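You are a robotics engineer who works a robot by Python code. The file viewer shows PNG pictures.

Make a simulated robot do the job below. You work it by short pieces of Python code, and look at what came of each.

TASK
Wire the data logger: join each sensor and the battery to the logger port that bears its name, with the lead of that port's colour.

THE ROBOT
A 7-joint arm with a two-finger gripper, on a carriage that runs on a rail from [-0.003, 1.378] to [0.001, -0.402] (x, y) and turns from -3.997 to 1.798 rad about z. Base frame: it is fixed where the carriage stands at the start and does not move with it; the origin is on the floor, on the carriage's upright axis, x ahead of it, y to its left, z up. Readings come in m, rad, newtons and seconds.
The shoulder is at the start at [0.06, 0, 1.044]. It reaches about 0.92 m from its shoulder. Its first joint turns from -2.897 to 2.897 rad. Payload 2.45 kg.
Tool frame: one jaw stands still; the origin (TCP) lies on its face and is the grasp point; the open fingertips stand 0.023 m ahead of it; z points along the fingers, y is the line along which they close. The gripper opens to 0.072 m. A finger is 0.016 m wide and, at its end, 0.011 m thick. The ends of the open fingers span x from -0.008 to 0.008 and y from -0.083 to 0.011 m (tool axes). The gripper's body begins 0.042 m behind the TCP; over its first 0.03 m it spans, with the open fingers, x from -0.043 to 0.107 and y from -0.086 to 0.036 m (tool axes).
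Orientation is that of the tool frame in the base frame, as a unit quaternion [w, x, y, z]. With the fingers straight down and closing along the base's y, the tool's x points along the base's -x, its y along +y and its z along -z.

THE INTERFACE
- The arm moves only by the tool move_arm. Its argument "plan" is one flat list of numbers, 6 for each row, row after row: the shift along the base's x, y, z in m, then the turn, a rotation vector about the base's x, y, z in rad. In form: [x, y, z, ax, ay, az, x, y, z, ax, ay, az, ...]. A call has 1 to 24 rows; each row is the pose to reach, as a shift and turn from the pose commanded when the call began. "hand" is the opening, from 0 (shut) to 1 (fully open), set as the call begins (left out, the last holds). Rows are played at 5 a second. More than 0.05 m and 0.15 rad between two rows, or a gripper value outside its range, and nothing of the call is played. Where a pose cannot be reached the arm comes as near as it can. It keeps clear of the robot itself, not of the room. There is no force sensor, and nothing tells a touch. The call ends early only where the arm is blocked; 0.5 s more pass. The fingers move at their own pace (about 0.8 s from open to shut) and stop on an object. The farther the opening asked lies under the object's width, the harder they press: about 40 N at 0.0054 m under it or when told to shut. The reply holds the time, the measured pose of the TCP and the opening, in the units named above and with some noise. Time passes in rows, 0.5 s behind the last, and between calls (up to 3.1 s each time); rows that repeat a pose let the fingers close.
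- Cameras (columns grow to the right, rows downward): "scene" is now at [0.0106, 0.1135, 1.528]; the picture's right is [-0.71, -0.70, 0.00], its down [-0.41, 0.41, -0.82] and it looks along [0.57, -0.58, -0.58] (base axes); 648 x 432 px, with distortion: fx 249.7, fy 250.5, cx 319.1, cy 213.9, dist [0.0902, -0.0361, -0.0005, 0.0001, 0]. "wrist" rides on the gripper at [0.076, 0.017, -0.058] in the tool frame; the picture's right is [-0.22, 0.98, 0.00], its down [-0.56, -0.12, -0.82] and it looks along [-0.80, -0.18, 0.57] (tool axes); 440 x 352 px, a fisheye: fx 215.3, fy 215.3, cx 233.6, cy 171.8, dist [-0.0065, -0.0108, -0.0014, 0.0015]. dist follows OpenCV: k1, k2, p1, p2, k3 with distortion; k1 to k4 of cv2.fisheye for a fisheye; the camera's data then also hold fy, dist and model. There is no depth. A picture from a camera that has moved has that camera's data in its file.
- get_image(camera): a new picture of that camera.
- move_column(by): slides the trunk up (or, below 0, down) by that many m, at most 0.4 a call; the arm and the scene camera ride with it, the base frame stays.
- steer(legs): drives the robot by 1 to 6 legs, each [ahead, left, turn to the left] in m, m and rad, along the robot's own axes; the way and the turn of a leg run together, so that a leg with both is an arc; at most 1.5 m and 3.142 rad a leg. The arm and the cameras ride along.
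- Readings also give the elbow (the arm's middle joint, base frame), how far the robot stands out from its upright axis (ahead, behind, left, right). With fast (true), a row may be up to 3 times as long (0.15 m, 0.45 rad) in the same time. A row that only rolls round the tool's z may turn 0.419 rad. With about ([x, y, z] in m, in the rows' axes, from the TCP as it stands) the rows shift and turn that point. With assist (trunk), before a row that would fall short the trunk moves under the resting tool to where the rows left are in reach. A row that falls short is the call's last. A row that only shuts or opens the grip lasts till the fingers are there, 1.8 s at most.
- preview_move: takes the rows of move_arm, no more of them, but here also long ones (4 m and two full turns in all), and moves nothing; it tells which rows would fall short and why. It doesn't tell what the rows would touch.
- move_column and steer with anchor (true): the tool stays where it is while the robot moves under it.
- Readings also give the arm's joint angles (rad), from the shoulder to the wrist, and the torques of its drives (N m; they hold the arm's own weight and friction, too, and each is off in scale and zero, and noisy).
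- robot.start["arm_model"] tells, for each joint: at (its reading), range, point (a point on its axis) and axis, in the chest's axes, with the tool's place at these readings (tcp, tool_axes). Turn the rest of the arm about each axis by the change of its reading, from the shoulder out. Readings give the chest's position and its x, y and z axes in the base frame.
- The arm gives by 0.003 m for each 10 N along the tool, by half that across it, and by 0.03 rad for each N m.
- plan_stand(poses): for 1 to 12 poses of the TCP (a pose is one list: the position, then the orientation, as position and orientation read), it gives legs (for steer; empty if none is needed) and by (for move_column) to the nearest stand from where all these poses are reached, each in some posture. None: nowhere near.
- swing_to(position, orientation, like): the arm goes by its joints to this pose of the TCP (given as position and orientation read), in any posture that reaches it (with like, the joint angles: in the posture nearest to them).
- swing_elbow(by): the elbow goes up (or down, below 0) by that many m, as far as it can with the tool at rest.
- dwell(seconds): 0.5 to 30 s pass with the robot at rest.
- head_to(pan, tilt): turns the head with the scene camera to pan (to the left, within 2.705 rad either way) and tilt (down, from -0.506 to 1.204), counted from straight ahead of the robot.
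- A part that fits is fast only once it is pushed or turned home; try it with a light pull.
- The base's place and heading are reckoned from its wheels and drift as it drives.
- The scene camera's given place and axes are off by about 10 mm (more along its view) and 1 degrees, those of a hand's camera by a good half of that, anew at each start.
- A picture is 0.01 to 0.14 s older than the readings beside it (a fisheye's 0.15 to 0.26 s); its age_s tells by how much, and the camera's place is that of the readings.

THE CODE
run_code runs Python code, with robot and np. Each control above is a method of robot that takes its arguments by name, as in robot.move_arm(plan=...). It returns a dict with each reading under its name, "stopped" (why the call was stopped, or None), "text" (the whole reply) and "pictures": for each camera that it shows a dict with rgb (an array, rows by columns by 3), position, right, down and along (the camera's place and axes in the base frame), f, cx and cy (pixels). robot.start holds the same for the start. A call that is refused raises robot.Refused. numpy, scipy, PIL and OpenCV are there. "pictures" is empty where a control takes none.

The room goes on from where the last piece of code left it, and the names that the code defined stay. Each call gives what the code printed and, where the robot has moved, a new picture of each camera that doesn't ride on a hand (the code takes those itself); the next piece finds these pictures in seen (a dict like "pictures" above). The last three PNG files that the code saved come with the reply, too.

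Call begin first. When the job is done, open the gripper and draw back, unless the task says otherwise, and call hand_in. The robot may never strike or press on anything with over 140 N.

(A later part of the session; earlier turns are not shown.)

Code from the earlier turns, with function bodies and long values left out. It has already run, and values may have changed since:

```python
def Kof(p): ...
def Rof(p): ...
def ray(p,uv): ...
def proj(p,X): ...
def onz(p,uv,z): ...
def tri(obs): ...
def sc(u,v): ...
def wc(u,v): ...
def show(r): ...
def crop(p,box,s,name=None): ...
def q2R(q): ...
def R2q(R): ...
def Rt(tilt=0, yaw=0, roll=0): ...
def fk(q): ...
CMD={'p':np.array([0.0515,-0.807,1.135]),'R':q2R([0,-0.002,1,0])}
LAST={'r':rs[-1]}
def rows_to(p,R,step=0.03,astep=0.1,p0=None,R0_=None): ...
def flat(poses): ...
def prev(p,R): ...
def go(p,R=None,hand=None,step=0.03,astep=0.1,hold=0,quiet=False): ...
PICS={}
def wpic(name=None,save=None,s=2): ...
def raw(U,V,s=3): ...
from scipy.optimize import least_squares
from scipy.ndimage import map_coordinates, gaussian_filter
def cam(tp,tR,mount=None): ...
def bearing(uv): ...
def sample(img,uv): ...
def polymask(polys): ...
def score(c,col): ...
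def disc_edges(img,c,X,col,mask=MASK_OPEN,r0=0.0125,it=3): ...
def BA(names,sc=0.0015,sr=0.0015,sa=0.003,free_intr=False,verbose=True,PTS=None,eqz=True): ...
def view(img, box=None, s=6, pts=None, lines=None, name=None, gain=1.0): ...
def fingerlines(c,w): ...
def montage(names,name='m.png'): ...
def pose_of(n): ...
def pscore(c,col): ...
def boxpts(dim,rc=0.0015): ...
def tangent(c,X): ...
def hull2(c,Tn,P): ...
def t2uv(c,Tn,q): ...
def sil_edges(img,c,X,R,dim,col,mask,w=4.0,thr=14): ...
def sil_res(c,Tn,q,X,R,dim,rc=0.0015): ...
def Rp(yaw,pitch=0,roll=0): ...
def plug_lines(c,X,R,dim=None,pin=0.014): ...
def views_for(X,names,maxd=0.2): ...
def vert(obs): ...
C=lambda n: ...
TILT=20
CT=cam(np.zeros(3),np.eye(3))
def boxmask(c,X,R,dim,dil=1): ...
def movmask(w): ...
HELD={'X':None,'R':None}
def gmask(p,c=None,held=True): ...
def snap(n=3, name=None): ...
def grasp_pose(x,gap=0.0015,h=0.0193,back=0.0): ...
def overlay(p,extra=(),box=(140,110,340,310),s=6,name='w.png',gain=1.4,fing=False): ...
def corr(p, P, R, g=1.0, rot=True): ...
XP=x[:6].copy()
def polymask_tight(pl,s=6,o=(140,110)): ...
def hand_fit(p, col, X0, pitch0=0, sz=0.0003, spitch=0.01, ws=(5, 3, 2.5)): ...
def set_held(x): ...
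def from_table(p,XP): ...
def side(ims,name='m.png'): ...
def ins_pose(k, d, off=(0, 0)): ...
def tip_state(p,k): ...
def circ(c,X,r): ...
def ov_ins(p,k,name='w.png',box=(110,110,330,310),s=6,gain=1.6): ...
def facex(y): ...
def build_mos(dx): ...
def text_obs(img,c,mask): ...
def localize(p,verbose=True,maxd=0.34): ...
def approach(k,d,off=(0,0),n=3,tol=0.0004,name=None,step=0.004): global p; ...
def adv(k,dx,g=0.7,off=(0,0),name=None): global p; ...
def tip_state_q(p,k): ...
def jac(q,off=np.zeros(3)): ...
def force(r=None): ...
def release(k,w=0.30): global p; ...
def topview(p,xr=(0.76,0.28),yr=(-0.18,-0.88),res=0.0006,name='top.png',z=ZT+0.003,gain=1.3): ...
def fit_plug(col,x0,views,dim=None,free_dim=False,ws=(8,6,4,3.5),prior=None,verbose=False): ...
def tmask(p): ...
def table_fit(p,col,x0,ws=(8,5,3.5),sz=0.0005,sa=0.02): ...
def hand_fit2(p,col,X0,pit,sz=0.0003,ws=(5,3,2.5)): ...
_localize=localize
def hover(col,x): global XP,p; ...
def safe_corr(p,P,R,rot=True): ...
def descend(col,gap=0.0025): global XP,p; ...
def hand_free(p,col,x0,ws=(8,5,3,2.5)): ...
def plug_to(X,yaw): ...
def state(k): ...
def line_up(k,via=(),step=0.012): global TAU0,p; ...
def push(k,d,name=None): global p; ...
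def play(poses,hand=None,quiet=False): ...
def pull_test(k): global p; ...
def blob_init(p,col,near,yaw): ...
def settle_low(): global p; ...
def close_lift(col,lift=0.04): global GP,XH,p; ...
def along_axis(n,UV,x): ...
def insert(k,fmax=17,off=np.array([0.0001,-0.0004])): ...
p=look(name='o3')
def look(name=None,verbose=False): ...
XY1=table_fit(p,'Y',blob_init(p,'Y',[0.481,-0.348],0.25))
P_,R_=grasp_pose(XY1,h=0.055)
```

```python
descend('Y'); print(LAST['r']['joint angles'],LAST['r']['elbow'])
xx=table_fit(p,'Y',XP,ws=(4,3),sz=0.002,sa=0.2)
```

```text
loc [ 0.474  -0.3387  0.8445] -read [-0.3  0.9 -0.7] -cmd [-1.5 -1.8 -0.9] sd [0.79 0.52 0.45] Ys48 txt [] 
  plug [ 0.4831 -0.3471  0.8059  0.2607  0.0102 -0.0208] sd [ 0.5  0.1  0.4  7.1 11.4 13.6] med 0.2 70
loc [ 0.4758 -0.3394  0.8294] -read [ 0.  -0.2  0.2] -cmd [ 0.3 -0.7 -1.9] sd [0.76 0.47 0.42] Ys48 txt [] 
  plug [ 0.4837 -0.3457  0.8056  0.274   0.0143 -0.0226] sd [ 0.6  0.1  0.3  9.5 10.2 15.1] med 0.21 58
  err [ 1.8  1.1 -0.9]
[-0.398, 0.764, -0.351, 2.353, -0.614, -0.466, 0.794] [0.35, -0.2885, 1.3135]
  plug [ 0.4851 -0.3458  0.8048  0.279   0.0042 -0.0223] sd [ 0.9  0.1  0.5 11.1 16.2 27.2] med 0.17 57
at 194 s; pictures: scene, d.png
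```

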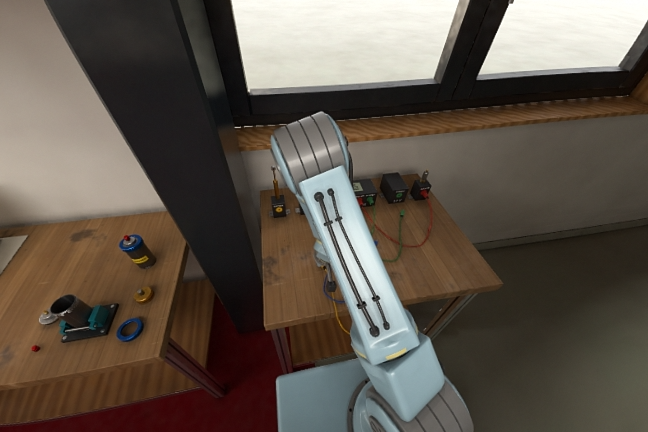

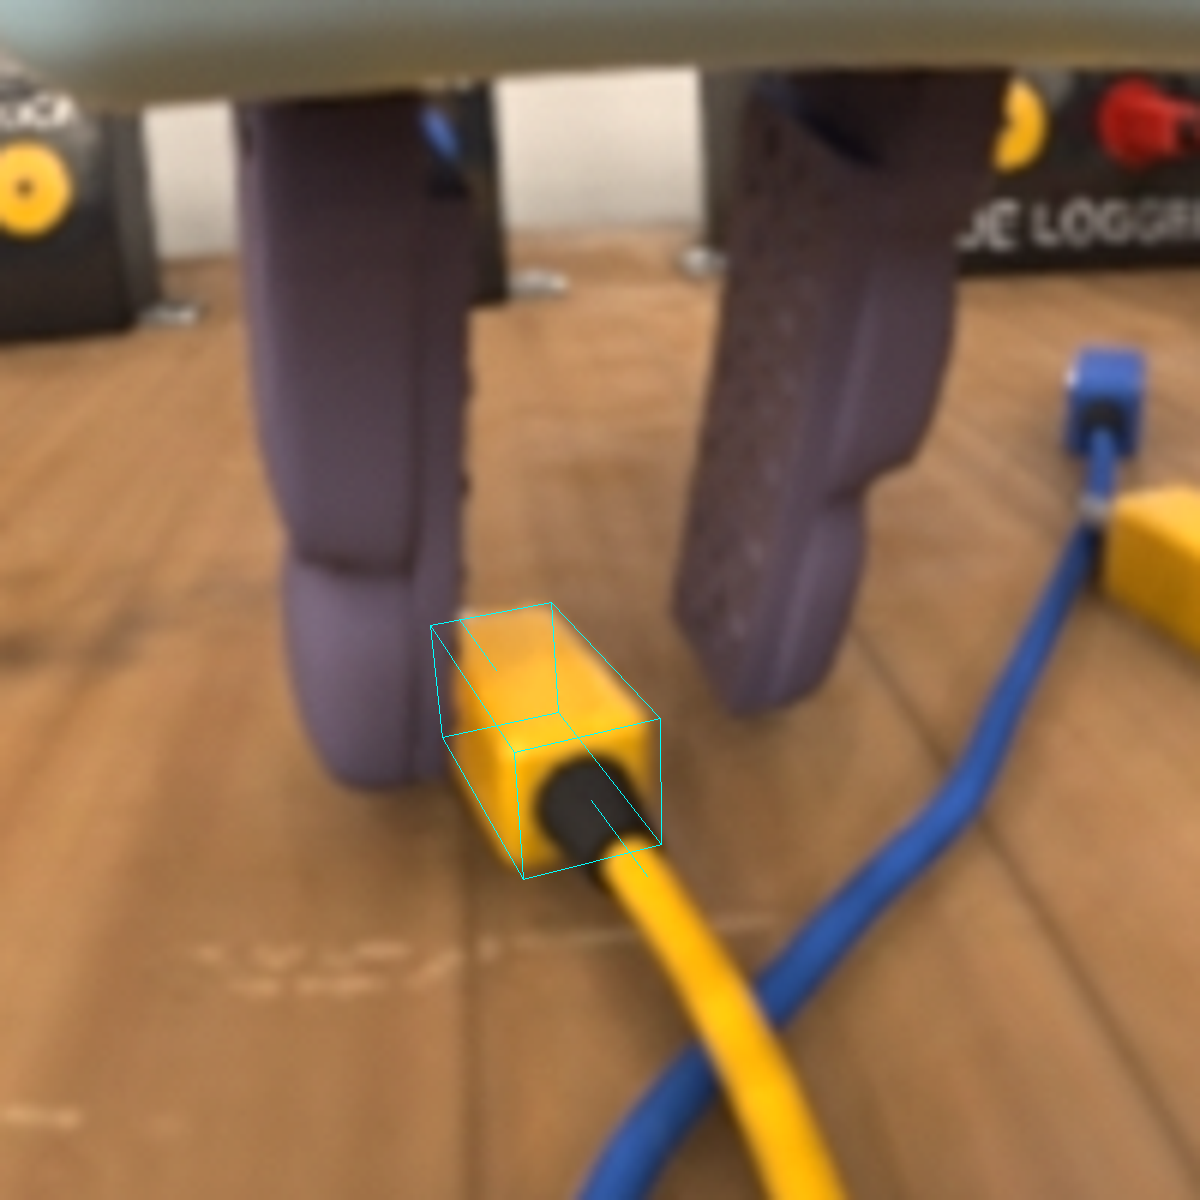

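```python
ZP=0.8061; XP[3]=0.265
close_lift('Y',lift=0.04)
```

```text
err [0.  1.2 3.1]
  err [-0.1 -0.8  2.6]
  err [-1.5 -0.3 -0.2]
  err [ 0.2  0.5 -0.8]
  err [-0.5  0.3  0.4]
  width 0.0115 [0.39, -16.92, -0.33, -2.99, 0.25, -0.16, -0.04]
loc [ 0.4749 -0.3414  0.8258] -read [ 0.9 -0.4 -0.5] -cmd [-0.7 -0.4 -1. ] sd [0.45 0.44 0.4 ] Ys48 Yl28 txt [] 
  from table [  7.06  -6.   -19.74] -0.002 w 0.0115
  hand fit mm [  5.45  -6.19 -19.21] ypr [ 0.003  0.022 -0.001] med 0.3 51
  free fit mm [  5.24  -5.96 -19.07] ypr [ 0.018  0.05  -0.021] sd [ 0.5  0.2  0.3  7.6 11.1 15.4] med 0.28 48
  free fit mm [  5.2   -5.96 -19.  ] ypr [ 0.018  0.054 -0.029] sd [ 0.5  0.2  0.3  7.6 11.1 15.2] med 0.32 49
  free fit mm [  5.05  -5.95 -18.9 ] ypr [ 0.017  0.046 -0.03 ] sd [ 0.5  0.2  0.3  7.6 11.1 15. ] med 0.3 51
  w 0.0115
at 204 s; pictures: scene, g.png
```

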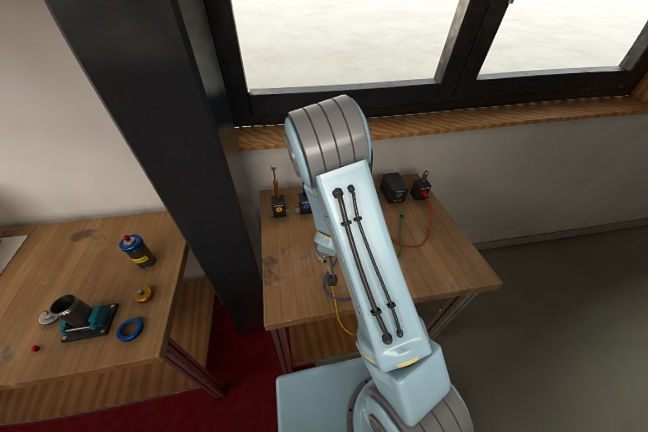

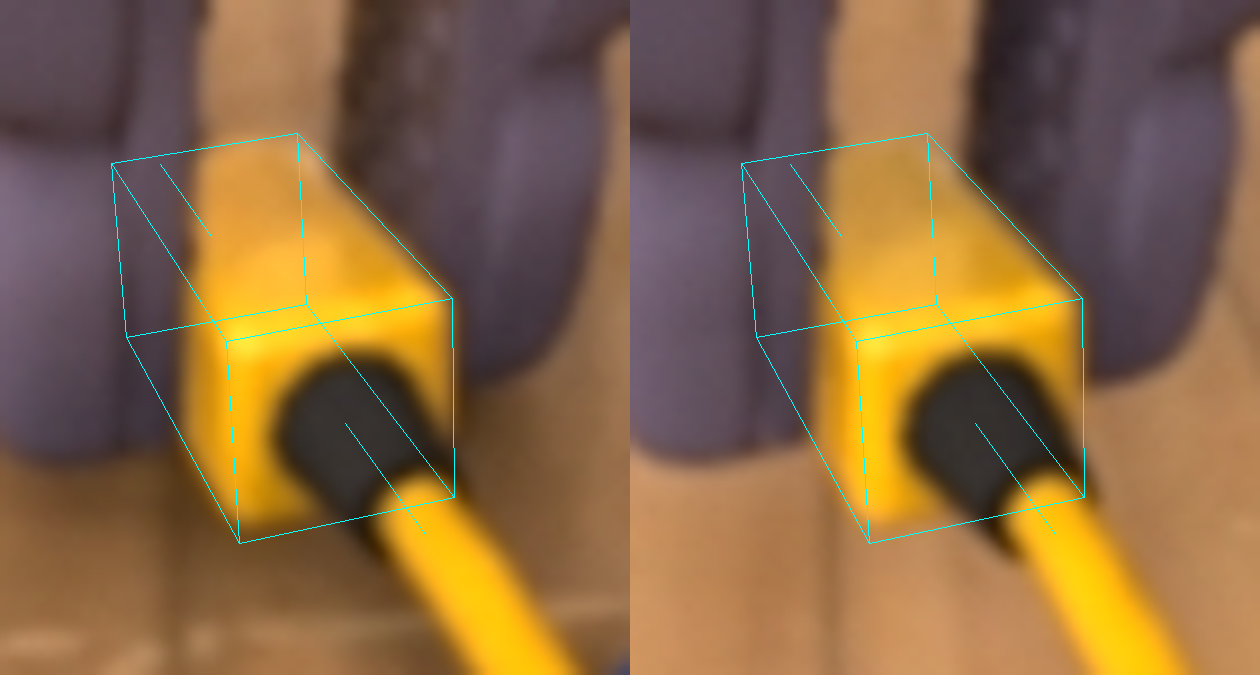

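```python
set_held(np.array([0.006,-0.0058,-0.0188,0.0,0.045,0]))
P1,R1=ins_pose('Ys',0.05); print(prev(P1,R1))
go((CMD['p']+P1)/2,R1,step=0.01); print(LAST['r']['elbow'])
go(P1,R1,step=0.01,hold=3); print(LAST['r']['elbow'])
p=look(verbose=True); xf=hand_free(p,'Y',HELD['x'],ws=(4,3,2.5))
view(p['rgb'],None,3,name='w.png',gain=1.1)
view(p['rgb'],(195,190,265,265),9,lines=[(l,'cyan') for l in plug_lines(CT,HELD['X'],HELD['R'])],gain=1.2,name='g.png')
```

```text
every row is in reach
pos [0.5566, -0.281, 0.8642] err mm [ 0.8 -0.5 -1. ] ang [-0.003  0.006  0.003] w 0.0115 q [-0.412, 0.728, -0.199, 2.077, -0.646, -0.038, 0.956]
[0.3358, -0.2843, 1.3198]
pos [0.6354, -0.2204, 0.8642] err mm [-0.6 -0.5  0.7] ang [-0.003  0.006  0.003] w 0.0115 q [-0.312, 0.848, 0.03, 1.728, -0.726, 0.283, 0.867]
[0.3759, -0.2918, 1.2808]
loc [ 0.6353 -0.2201  0.863 ] -read [-0.1  0.3 -1.2] -cmd [-0.7 -0.2 -0.5] sd [0.33 0.16 0.18] Bs48 Bl48 txt [0] [-0.1  0.1]
  free fit mm [  4.54  -5.93 -18.83] ypr [ 0.009  0.083 -0.028] sd [ 0.5  0.2  0.3  7.6 10.9 15.4] med 0.33 50
at 210 s; pictures: scene, w.png, g.png
```

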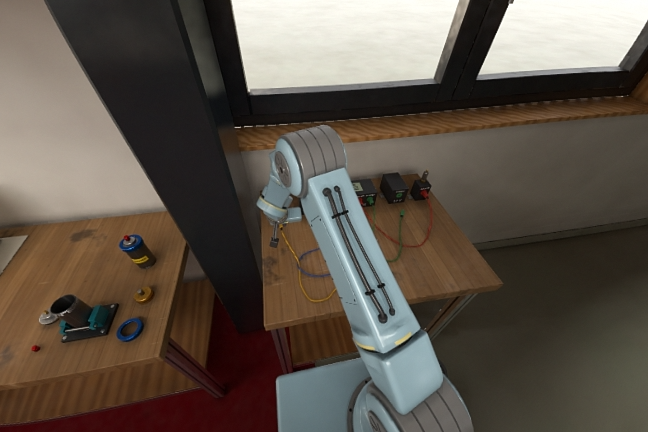

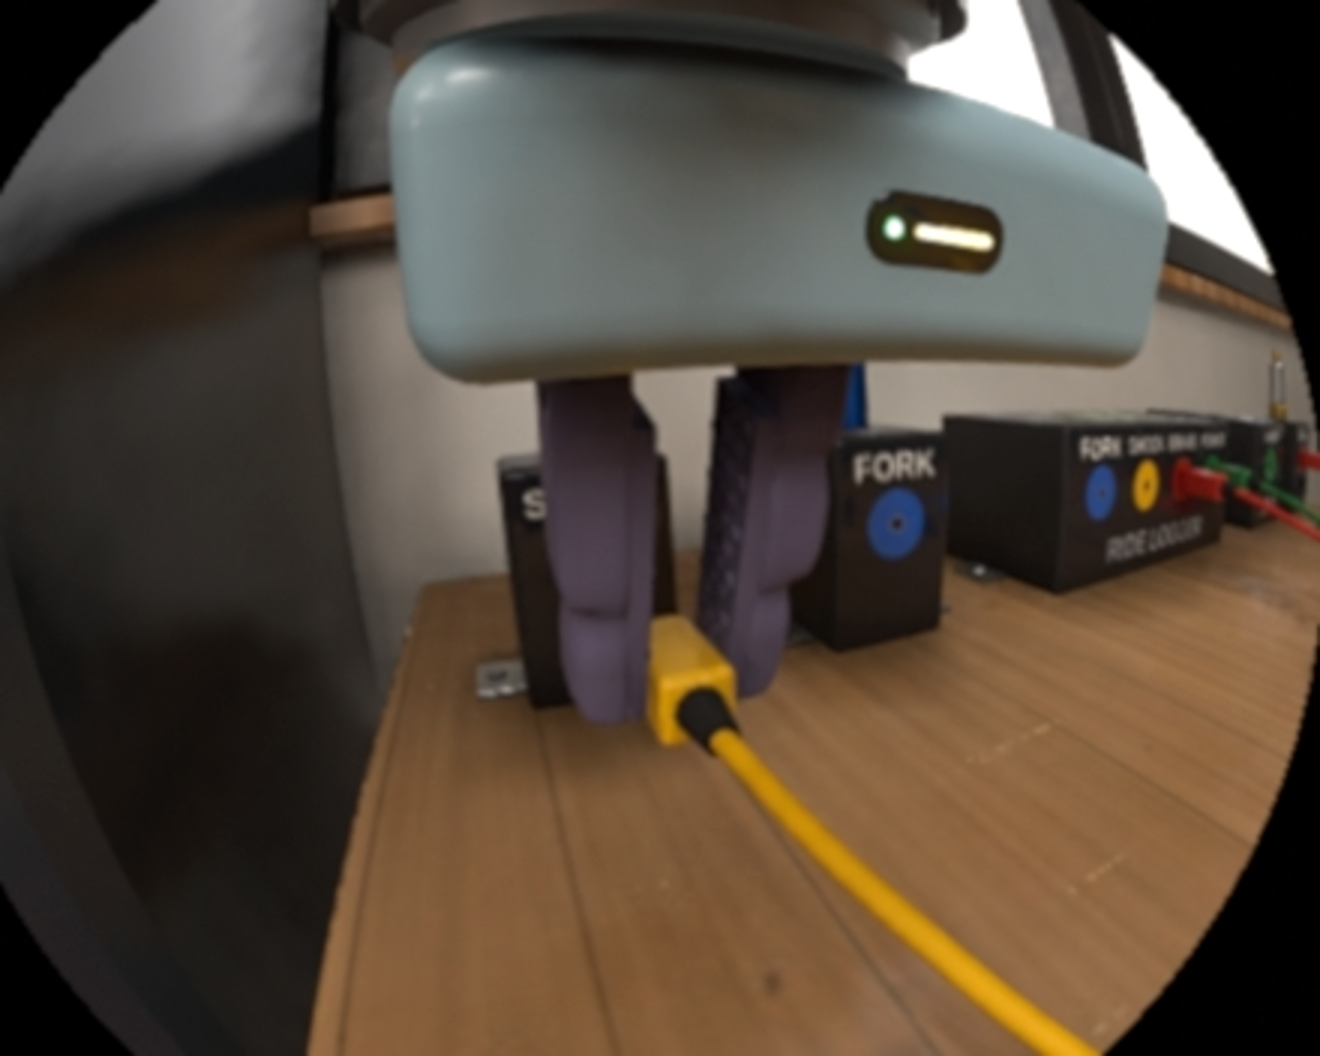

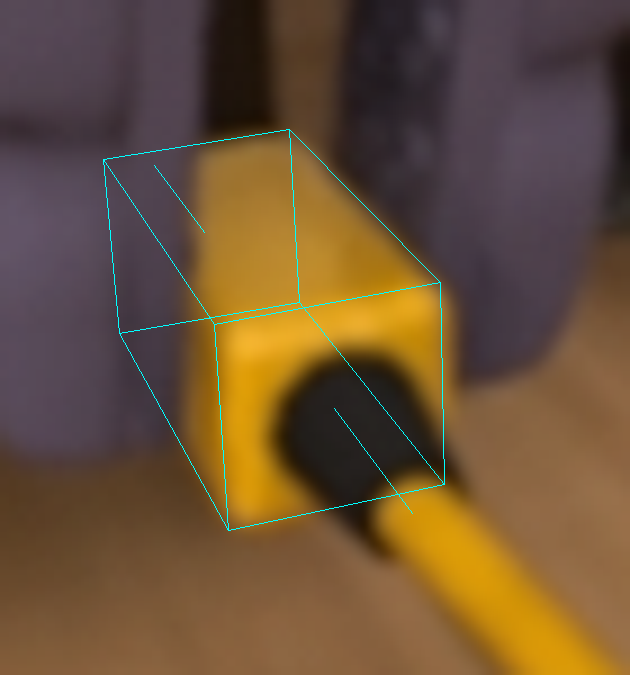

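```python
def u9(U,V): return np.stack([439-((np.asarray(U,float)+.5)/9-.5+195),351-((np.asarray(V,float)+.5)/9-.5+190)],-1)
def feat(img,ch,c0=(345,430)):
    I=img[...,ch].astype(float); c=np.array(c0,float); S=lambda U,V:map_coordinates(I,u9(U,V)[:,::-1].T,order=3)
    for it in range(3):
        pts=[]
        for a in np.radians(np.arange(160,325,7.5)):
            rr=np.arange(45,98,1.); s=S(c[0]+rr*np.cos(a),c[1]+rr*np.sin(a)); g=np.gradient(gaussian_filter(s,4,mode='nearest')); i=int(np.argmax(g[4:-4]))+4
            f=0.5*(g[i-1]-g[i+1])/(g[i-1]-2*g[i]+g[i+1]); r_=rr[i]+np.clip(f,-1,1); pts.append(c+r_*np.array([np.cos(a),np.sin(a)]))
        pts=np.array(pts); o=least_squares(lambda x:np.r_[np.hypot(*(pts-x[:2]).T)-x[2],(x[2]-73)*1.0],np.r_[c,72],loss='soft_l1'); c=o.x[:2]
    fe=[]
    for U in (225,235,245,255):
        V=np.arange(85,190.); s=S(np.full(len(V),U),V); g=np.gradient(gaussian_filter(s,4,mode='nearest')); i=int(np.argmax(g[4:-4]))+4; fe.append(V[i])
    return o.x,np.array(fe)
for n in ['h4','h5','i1']: print(n,feat(PICS[n]['rgb'],0))
print('yellow',feat(p['rgb'],0), feat(GP['rgb'],0))
def mfeat(x):
    c=cam(np.zeros(3),Rt(TILT)); R=Rp(*x[3:6]); T=lambda uv:np.array([((439-uv[0])-195+.5)*9-.5,((351-uv[1])-190+.5)*9-.5])
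    a=T(proj(c,x[:3]-R[:,0]*0.0135)); e=[T(proj(c,x[:3]+R@np.array([0.013,y,0.0058]))) for y in (0.002,-0.006)]
    return np.r_[a,np.interp(240,[e[0][0],e[1][0]],[e[0][1],e[1][1]])]
xr=np.array([0.006,-0.00575,-0.01836,0,0.0,0]); print(mfeat(xr))
Jf=np.stack([(mfeat(xr+d)-mfeat(xr)) for d in (np.eye(6)[0]*0.001,np.eye(6)[2]*0.001,np.eye(6)[4]*0.01,np.eye(6)[1]*0.001)],1); print(Jf)
```

```text
h4 (array([352.5347, 441.6884,  81.8049]), array([132., 130., 127., 126.]))
h5 (array([352.647 , 441.7094,  81.5788]), array([130., 127., 124., 124.]))
i1 (array([351.3846, 444.1486,  82.8502]), array([131., 128., 125., 125.]))
yellow (array([354.9344, 432.418 ,  81.8749]), array([140., 138., 136., 136.])) (array([354.6829, 433.282 ,  82.7664]), array([143., 139., 136., 137.]))
[333.4019 411.5237 133.477 ]
[[ -5.8663  -0.4727  -0.0669 -17.7585]
 [ -8.6171 -16.0198  -2.1594   3.5385]
 [ -5.9781 -14.4209   1.5267   0.0123]]
at 210 s; pictures: none, as the robot has not moved
```

```python
F0=np.array([352.0,442.9,127.0])
def hand_rel(p,col):
    o,fe=feat(p['rgb'],{'R':0,'Y':0,'G':1,'B':2}[col]); dy=-(p['r_gripper_width']-0.0114)/2*1000
    d=np.linalg.solve(Jf[:,:3],np.r_[o[:2],fe.mean()]-F0-Jf[:,3]*dy)
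    x=xr+np.array([d[0]*1e-3,dy*1e-3,d[1]*1e-3,0,d[2]*0.01,0]); print('  rel',np.round(o,1),fe,'->',np.round(x[:3]*1000,2),'pitch',round(x[4],3),'tip z',round((x[2]-x[4]*0.0275)*1000,2)); return x
set_held(hand_rel(p,'Y'))
ok=line_up('Ys'); hand_rel(p,'Y')
if ok: print(insert('Ys',off=np.array([0,0.])))
```

```text
rel [354.9 432.4  81.9] [140. 138. 136. 136.] -> [  5.58  -5.8  -18.29] pitch 0.059 tip z -19.91
loc [ 0.6659 -0.2204  0.8625] -read [-0.   0.3 -0.5] -cmd [-2.3 -0.6 -0.4] sd [0.28 0.12 0.14] Bs48 Bl48 Yl39 txt [0, 1] [-0.3 -0.5 -0.5  0.2]
tip [-20.29  -0.46  -0.43] lag [2.3 0.6 0.4] ypr [ 0.003 -0.     0.001] w 0.0115
  free fit mm [  4.9   -5.99 -19.07] ypr [ 0.008  0.082 -0.022] sd [ 0.5  0.2  0.3  7.5 10.5 15.8] med 0.25 48
tip [-6.02  0.43 -1.64] lag [1.3 0.3 2. ] ypr [0.002 0.002 0.001] w 0.0115
tip [-0.64  0.05  0.73] lag [-0.1  0.   1.3] ypr [-0.005 -0.     0.001] w 0.0115
tip [-2.11  0.15  0.3 ] lag [ 0.3 -0.2  1.1] ypr [-0.006 -0.     0.002] w 0.0115
loc [ 0.6841 -0.2195  0.8633] -read [-0.2 -0.4 -0.3] -cmd [-0.3  0.2 -1.1] sd [0.27 0.14 0.13] Bs48 Yl37 txt [0, 1] [-0.  -0.4 -1.   0.1]
  rel [354.6 431.9  81.4] [143. 140. 138. 137.] -> [  5.63  -5.8  -18.38] pitch 0.066 tip z -20.19
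tip [-0.72  0.08  0.26] lag [ 0.7 -0.2  0.9] F [ 0.4  0.  -0.4] ypr [-0.005  0.002  0.001] w 0.0115
tip [ 1.13 -0.29 -0.14] lag [0.6 0.1 1.2] F [ 0.9  0.4 -1.2] ypr [-0.005  0.002  0.001] w 0.0115
tip [ 2.39  0.2  -0.39] lag [ 1.2 -0.3  1.4] F [ 1.3 -2.5 -0.4] ypr [-0.003  0.002  0.002] w 0.0115
tip [ 4.28 -0.03 -0.47] lag [ 1.1 -0.1  1.5] F [ 2.1 -2.4  0. ] ypr [-0.005  0.002  0.003] w 0.0115
tip [ 5.59  0.16 -0.37] lag [ 1.5 -0.2  1.3] F [ 3.2 -2.8 -0.7] ypr [-0.001  0.004  0.003] w 0.0115
tip [ 6.86  0.04 -0.46] lag [ 2.1 -0.1  1.4] F [ 3.  -2.8 -0.7] ypr [-0.002  0.004  0.002] w 0.0115
tip [ 8.22  0.27 -0.31] lag [ 2.5 -0.4  1.3] F [ 4.6 -0.7 -0.5] ypr [-0.004  0.004  0.002] w 0.0115
tip [ 9.49  0.15 -0.34] lag [ 2.9 -0.3  1.2] F [ 9.  -1.9 -0.5] ypr [-0.006  0.008  0.002] w 0.0115
tip [10.55 -0.   -0.41] lag [ 3.6 -0.3  1.1] F [11.  -2.2  1.2] ypr [-0.007  0.012  0.002] w 0.0115
tip [12.01  0.18 -0.35] lag [ 4.  -0.4  1.1] F [ 8.6 -2.4  1.2] ypr [-0.007  0.01   0.002] w 0.0115
tip [13.67  0.12 -0.33] lag [ 3.6 -0.4  1.1] F [ 8.7 -2.1  1.3] ypr [-0.007  0.01   0.002] w 0.0115
tip [14.21  0.29 -0.23] lag [ 4.4 -0.5  1. ] F [ 9.9 -2.2  0.2] ypr [-0.006  0.01   0.003] w 0.0115
tip [14.14  0.32 -0.16] lag [ 5.7 -0.5  0.8] F [12.2 -1.8 -0.3] ypr [-0.006  0.012  0.003] w 0.0115
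tip [14.33  0.19 -0.41] lag [ 6.7 -0.5  0.8] F [17.  -0.4 -0.7] ypr [-0.008  0.02   0.001] w 0.0115
tip [14.21  0.28 -0.34] lag [ 8.1 -0.6  0.8] F [19.6  0.  -2.8] ypr [-0.01   0.02   0.001] w 0.0115
True
at 227 s; pictures: scene, w.png
```

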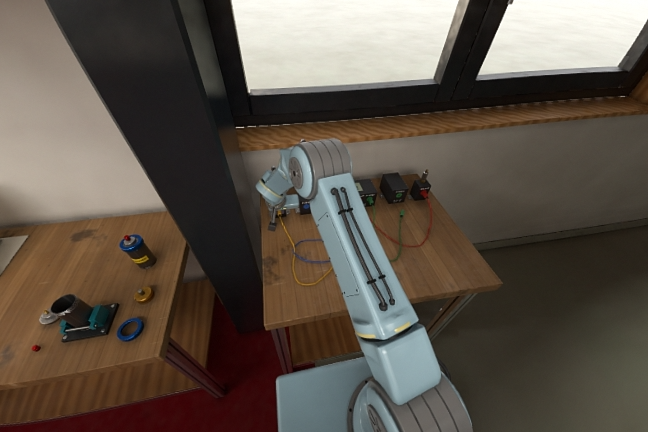

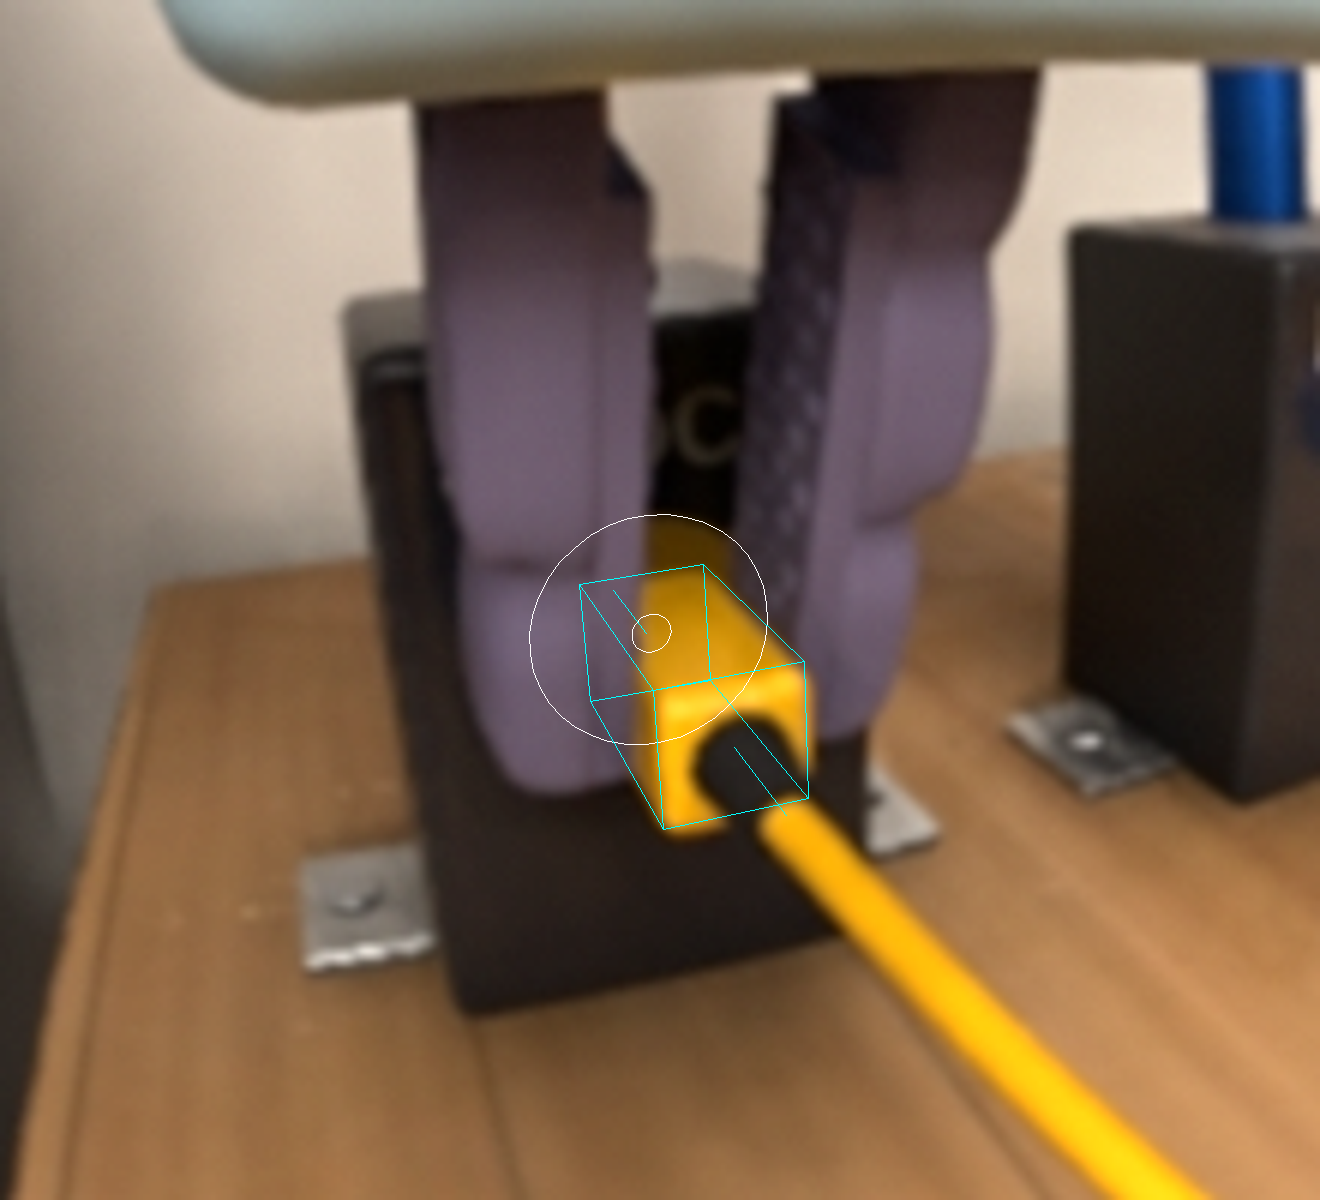

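```python
if pull_test('Ys'):
    release('Ys')
    go([0.60,-0.30,0.93],Rt(10,0),step=0.02,quiet=True)
    go([0.50,-0.50,0.96],Rt(-15,0),step=0.025,hold=3)
    p=look(name='o4',verbose=True); topview(p,xr=(0.76,0.30)); view(p['rgb'],None,3,name='w.png',gain=1.1)
```

```text
tip [14.15  0.27 -0.25] lag [ 2.4 -0.4  1.1] F [ 2.7 -1.6 -0.9] ypr [-0.005  0.006  0.002] w 0.0115
tip [14.14  0.28 -0.24] lag [ 1.2 -0.4  1.1] F [ 0.2 -0.5  0.7] ypr [-0.005  0.006  0.002] w 0.0115
tip [14.11  0.3  -0.09] lag [ 0.1 -0.4  1.2] F [-2.   0.4  0.5] ypr [-0.004 -0.     0.002] w 0.0115
held the pull: True
tip [14.07  0.35 -0.15] lag [ 3.6 -0.5  1.1] F [ 6.5 -1.1  0.1] ypr [-0.005  0.004  0.001] w 0.0115
pos [0.4991, -0.499, 0.958] err mm [-0.9  1.  -2. ] ang [ 0.002 -0.003 -0.   ] w 0.0219 q [0.485, 0.627, 0.38, 1.854, -0.62, 1.15, -0.246]
loc [ 0.4994 -0.4988  0.9577] -read [ 0.3  0.2 -0.3] -cmd [-0.6  1.2 -2.3] sd [0.6  0.44 0.53] Bs48 Bl31 txt []
at 239 s; pictures: scene, top.png, w.png
```

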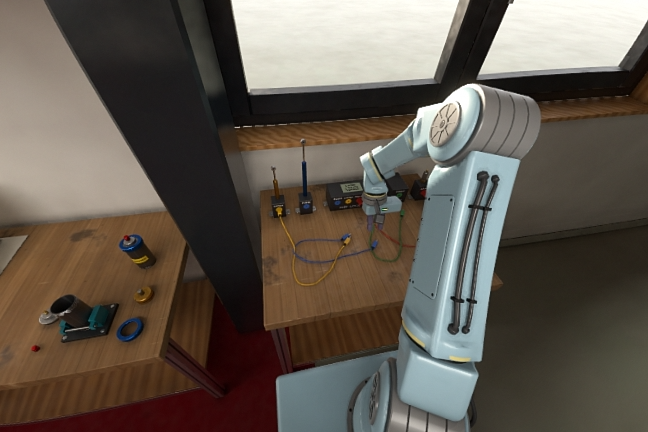

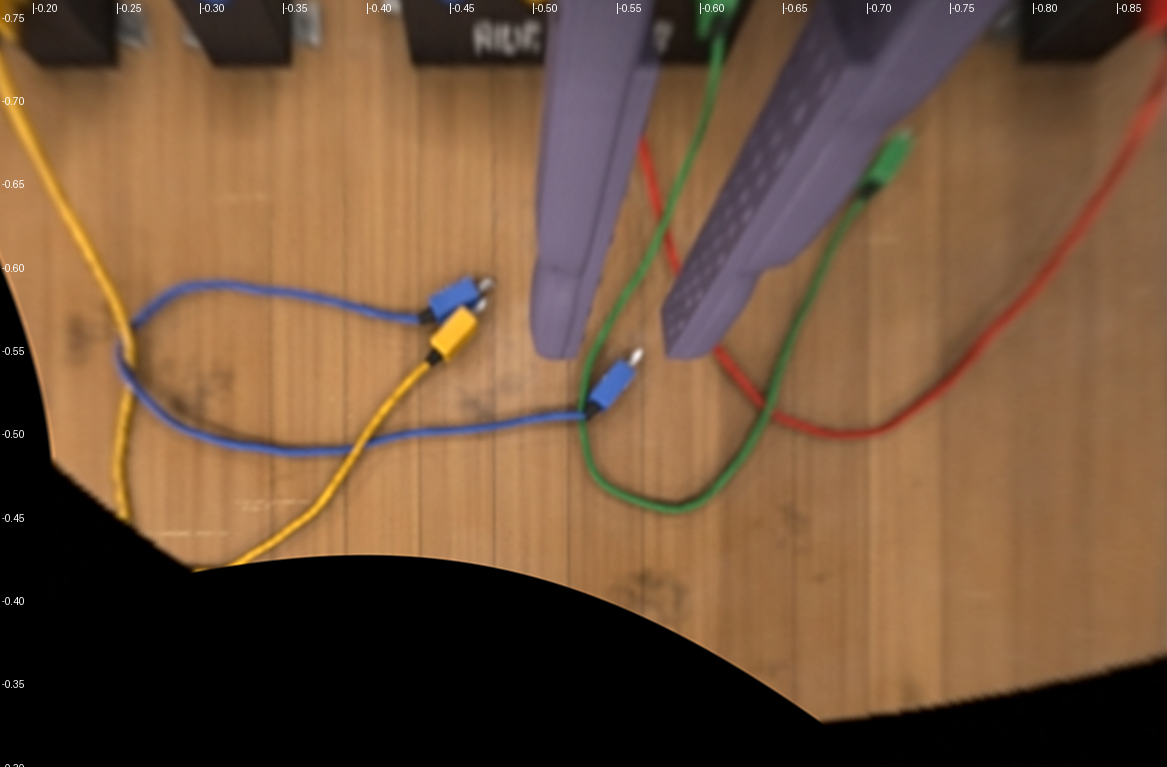

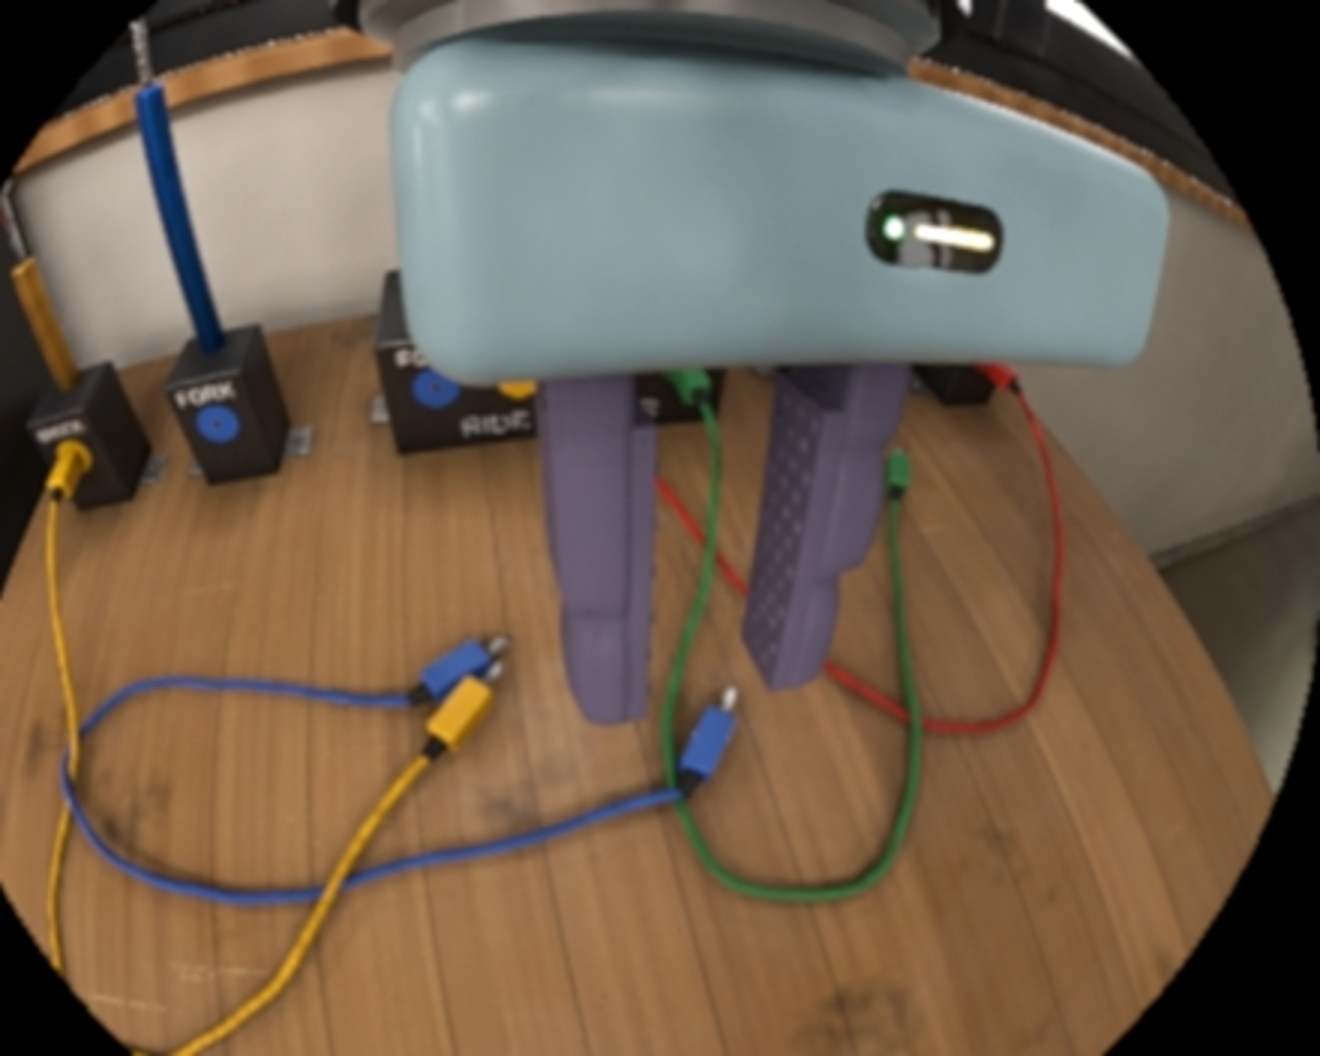

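```python
XY2=np.array([0.557,-0.452,ZP,-0.68,0,0]); XB1=np.array([0.577,-0.452,ZP,-1.0,0,0])
P_=[0.53,-0.418,0.875]; R_=Rt(0,-45); print(prev(P_,R_))
go(P_,R_,hand=0.3,step=0.02,hold=3)
p=look(name='y1',verbose=True)
XY2=table_fit(p,'Y',XY2,sa=0.1); 
topview(p,xr=(0.62,0.44),yr=(-0.34,-0.56),res=0.0002,gain=1.0); view(p['rgb'],None,3,name='w.png',gain=1.0,lines=[(l,'cyan') for l in plug_lines(p['c'],XY2[:3],Rp(*XY2[3:6]))])
for yw in (-30,-50): print(prev(*grasp_pose([0.435,-0.475,0,np.radians(yw)])))
```

```text
every row is in reach
pos [0.5315, -0.4177, 0.8725] err mm [ 1.5  0.3 -2.5] ang [0.004 0.    0.006] w 0.0219 q [0.173, 0.714, 0.161, 1.974, -0.361, 0.548, 0.794]
loc [ 0.5317 -0.4185  0.8726] -read [ 0.2 -0.8  0.1] -cmd [ 1.7 -0.5 -2.4] sd [0.4  0.35 0.34] Bs23 Bl48 Yl48 txt [] 
  plug [ 0.557  -0.452   0.8061 -0.68    0.      0.    ] sd [31622776.6 31622776.6        0.5 31622776.6       94.9       94.9] med 0.0 5
every row is in reach
every row is in reach
at 241 s; pictures: scene, top.png, w.png
```

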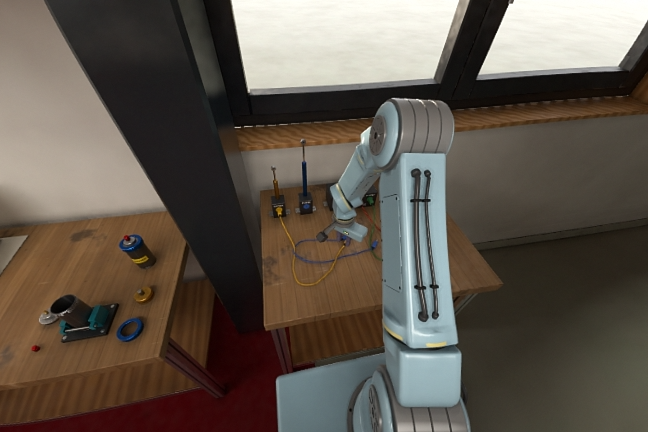

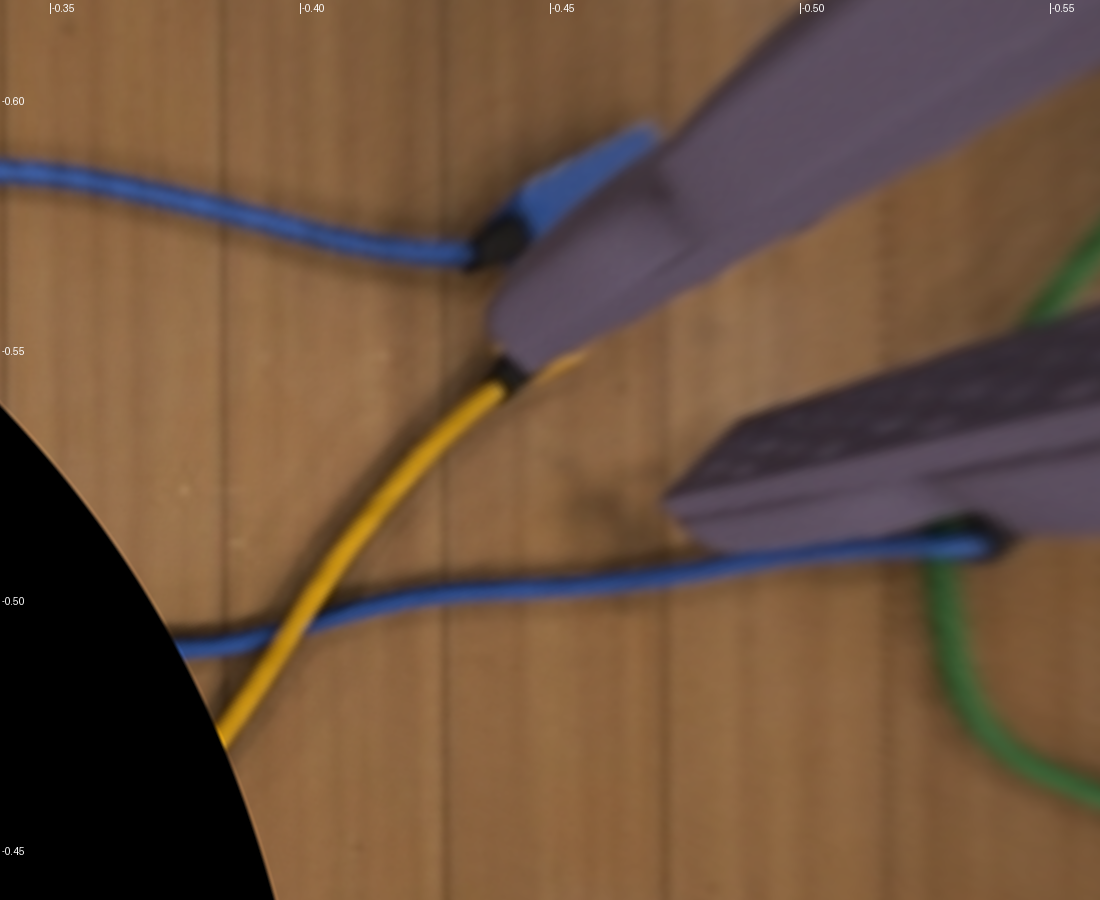

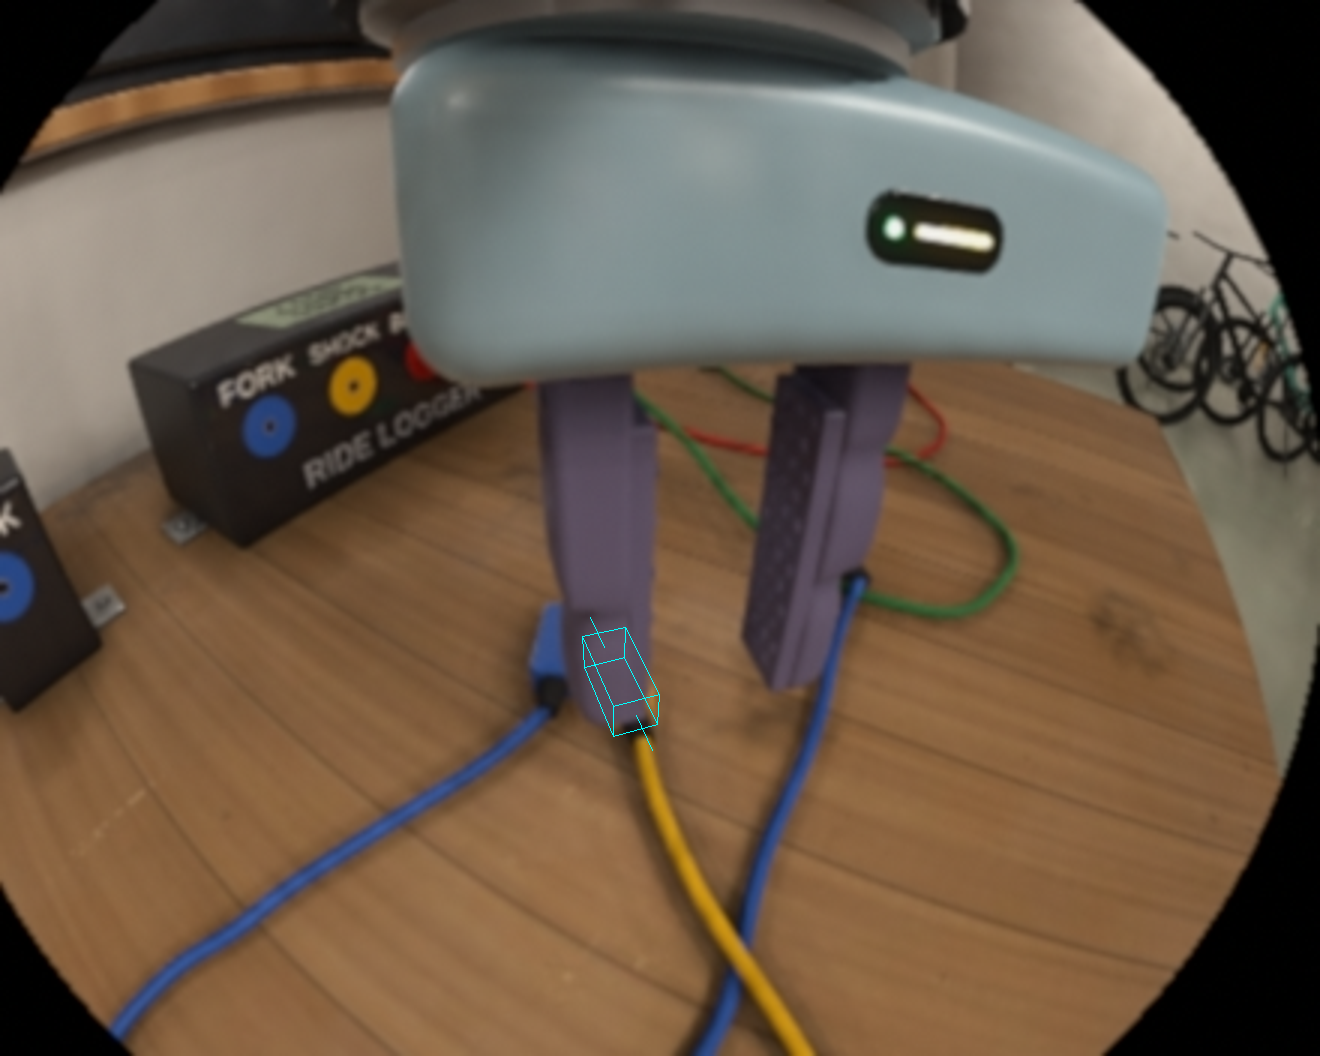

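```python
yawc=-48; Rc=Rt(0,yawc); nl=Rp(np.radians(yawc))[:,1]
Gc=np.array([0.534,-0.4305,0.8065])
Pc=Gc+nl*0.0055; Pc[2]=0.8243
go(*safe_corr(p,Pc+[0,0,0.016],Rc),hand=0.19,step=0.008,hold=3)
p=look(verbose=True)
def cable_pts(p,col,z,ctr,d,ss=np.arange(-0.012,0.0081,0.004)):
    n=np.array([-d[1],d[0],0]); out=[]
    for s in ss:
        t=np.arange(-0.012,0.012,0.0002); P=np.r_[ctr[:2],z]+s*d+np.outer(t,n); v=pscore(sample(p['rgb'],proj(p['c'],P)),col); w=np.clip(v-0.5*v.max(),0,None); out.append((t@w/max(w.sum(),1e-9)*1000,v.max()))
    return np.round(out,1)
print(cable_pts(p,'Y',0.8065,Gc,Rp(np.radians(yawc))[:,0]))
overlay(p,[(proj(p['c'],[Gc-Rp(np.radians(yawc))[:,0]*0.008,Gc+Rp(np.radians(yawc))[:,0]*0.008]),'cyan')],box=(140,140,340,340),gain=1.1)
```

```text
pos [0.5348, -0.4254, 0.8415] err mm [-1.6  0.9 -1.2] ang [0.006 0.002 0.007] w 0.0136 q [0.155, 0.785, 0.122, 1.955, -0.339, 0.482, 0.852]
loc [ 0.5353 -0.4255  0.8416] -read [ 0.5 -0.1  0.1] -cmd [-1.1  0.8 -1.1] sd [0.63 0.41 0.34] Bl48 Yl48 txt [] 
[[-0.3 96.3]
 [ 0.  98. ]
 [ 0.2 88.1]
 [-0.  72.3]
 [-0.9 39.9]
 [-2.3  5.3]]
at 243 s; pictures: scene, w.png
```

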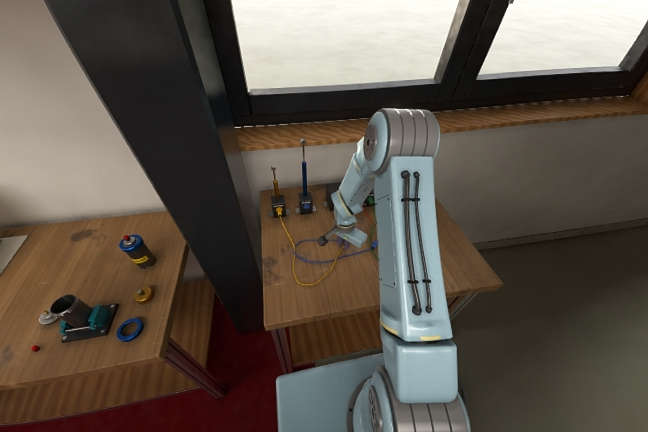

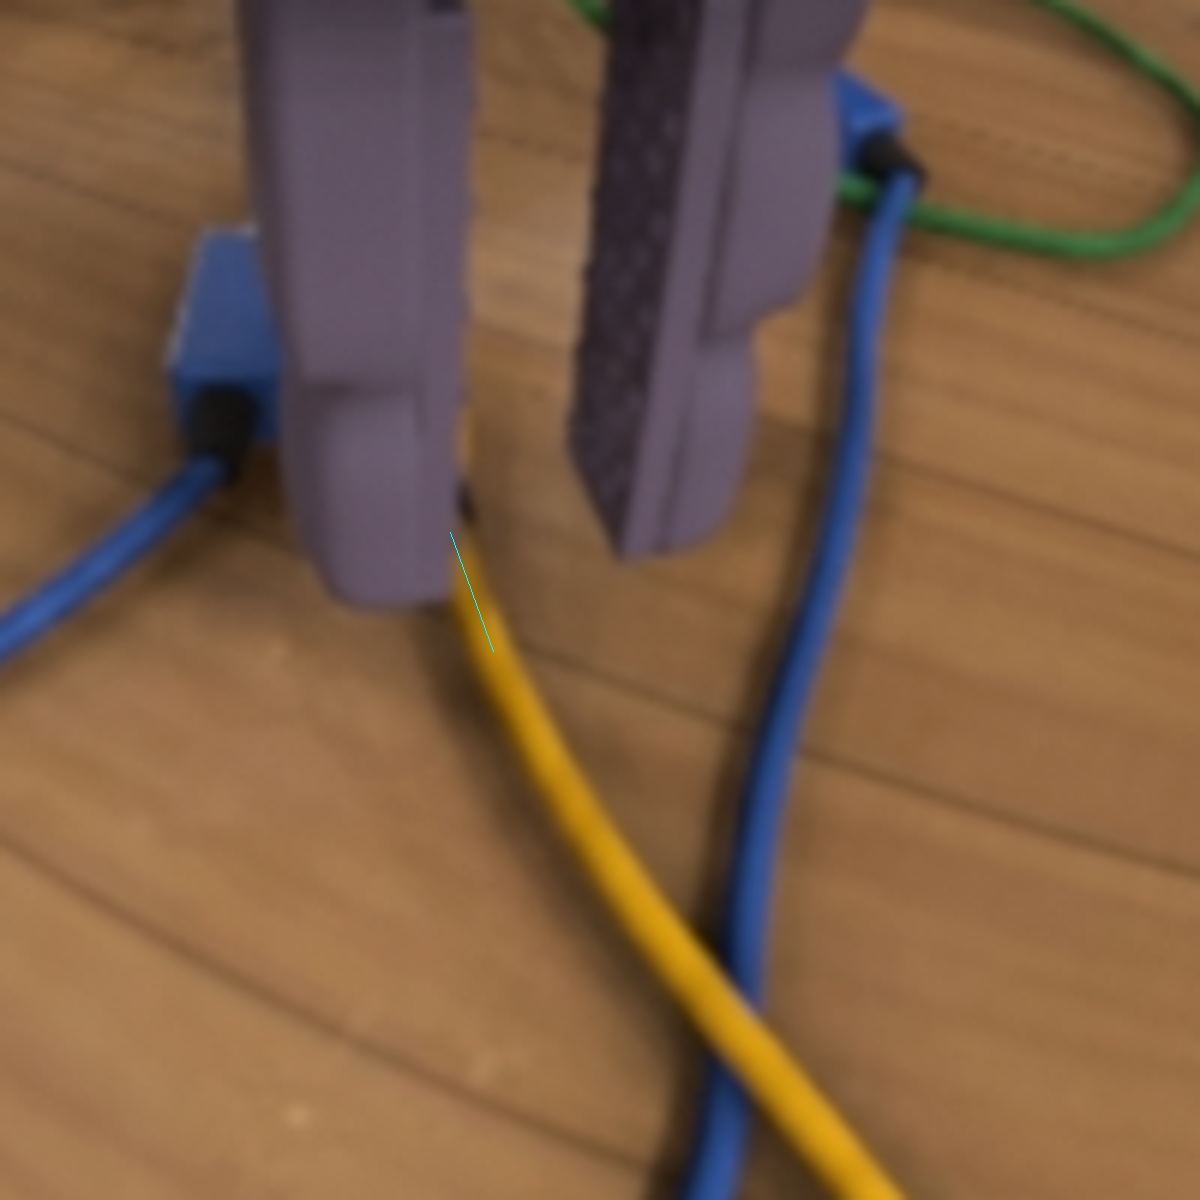

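```python
Pc=Gc+nl*0.0042; Pc[2]=0.8252
go(*safe_corr(p,Pc+[0,0,0.003],Rc),step=0.004,hold=3); p=look(); print((p['tp']-Pc)*1000)
go(CMD['p']+0.8*(Pc-p['tp']),step=0.002,hold=2); p=look(); print((p['tp']-Pc)*1000)
I1=overlay(p,box=(170,160,300,290),s=5,gain=1.1)
play([(CMD['p'],CMD['R'])]*8,hand=0.015); LAST['r']=robot.dwell(seconds=1)
go(CMD['p']+[0,0,0.006],step=0.0015,quiet=True)
go(CMD['p']+[-0.006,0,0.024],step=0.005,hold=3)
p=look(); I2=overlay(p,box=(170,160,300,290),s=5,gain=1.1); side([I1,I2],'w.png')
```

```text
pos [0.5379, -0.4303, 0.8286] err mm [-0.3 -1.8 -0.7] ang [ 0.005 -0.005 -0.002] w 0.0136 q [0.154, 0.815, 0.11, 1.95, -0.332, 0.443, 0.864]
[ 1.1433 -1.7914  2.234 ]
pos [0.5371, -0.4289, 0.826] err mm [-0.2 -1.8 -1.6] ang [ 0.005 -0.005 -0.002] w 0.0136 q [0.15, 0.817, 0.108, 1.951, -0.33, 0.438, 0.869]
[ 0.5888 -0.5933  1.0496]
pos [0.5372, -0.429, 0.826] err mm [-0.1 -1.9 -1.6] ang [ 0.005 -0.005 -0.002] w 0.0022 q [0.15, 0.817, 0.108, 1.951, -0.33, 0.438, 0.869]
pos [0.5303, -0.4274, 0.8552] err mm [-1.  -0.3 -2.4] ang [ 0.005 -0.005 -0.002] w 0.0022 q [0.159, 0.747, 0.12, 1.979, -0.33, 0.487, 0.845]
at 251 s; pictures: scene, w.png
```

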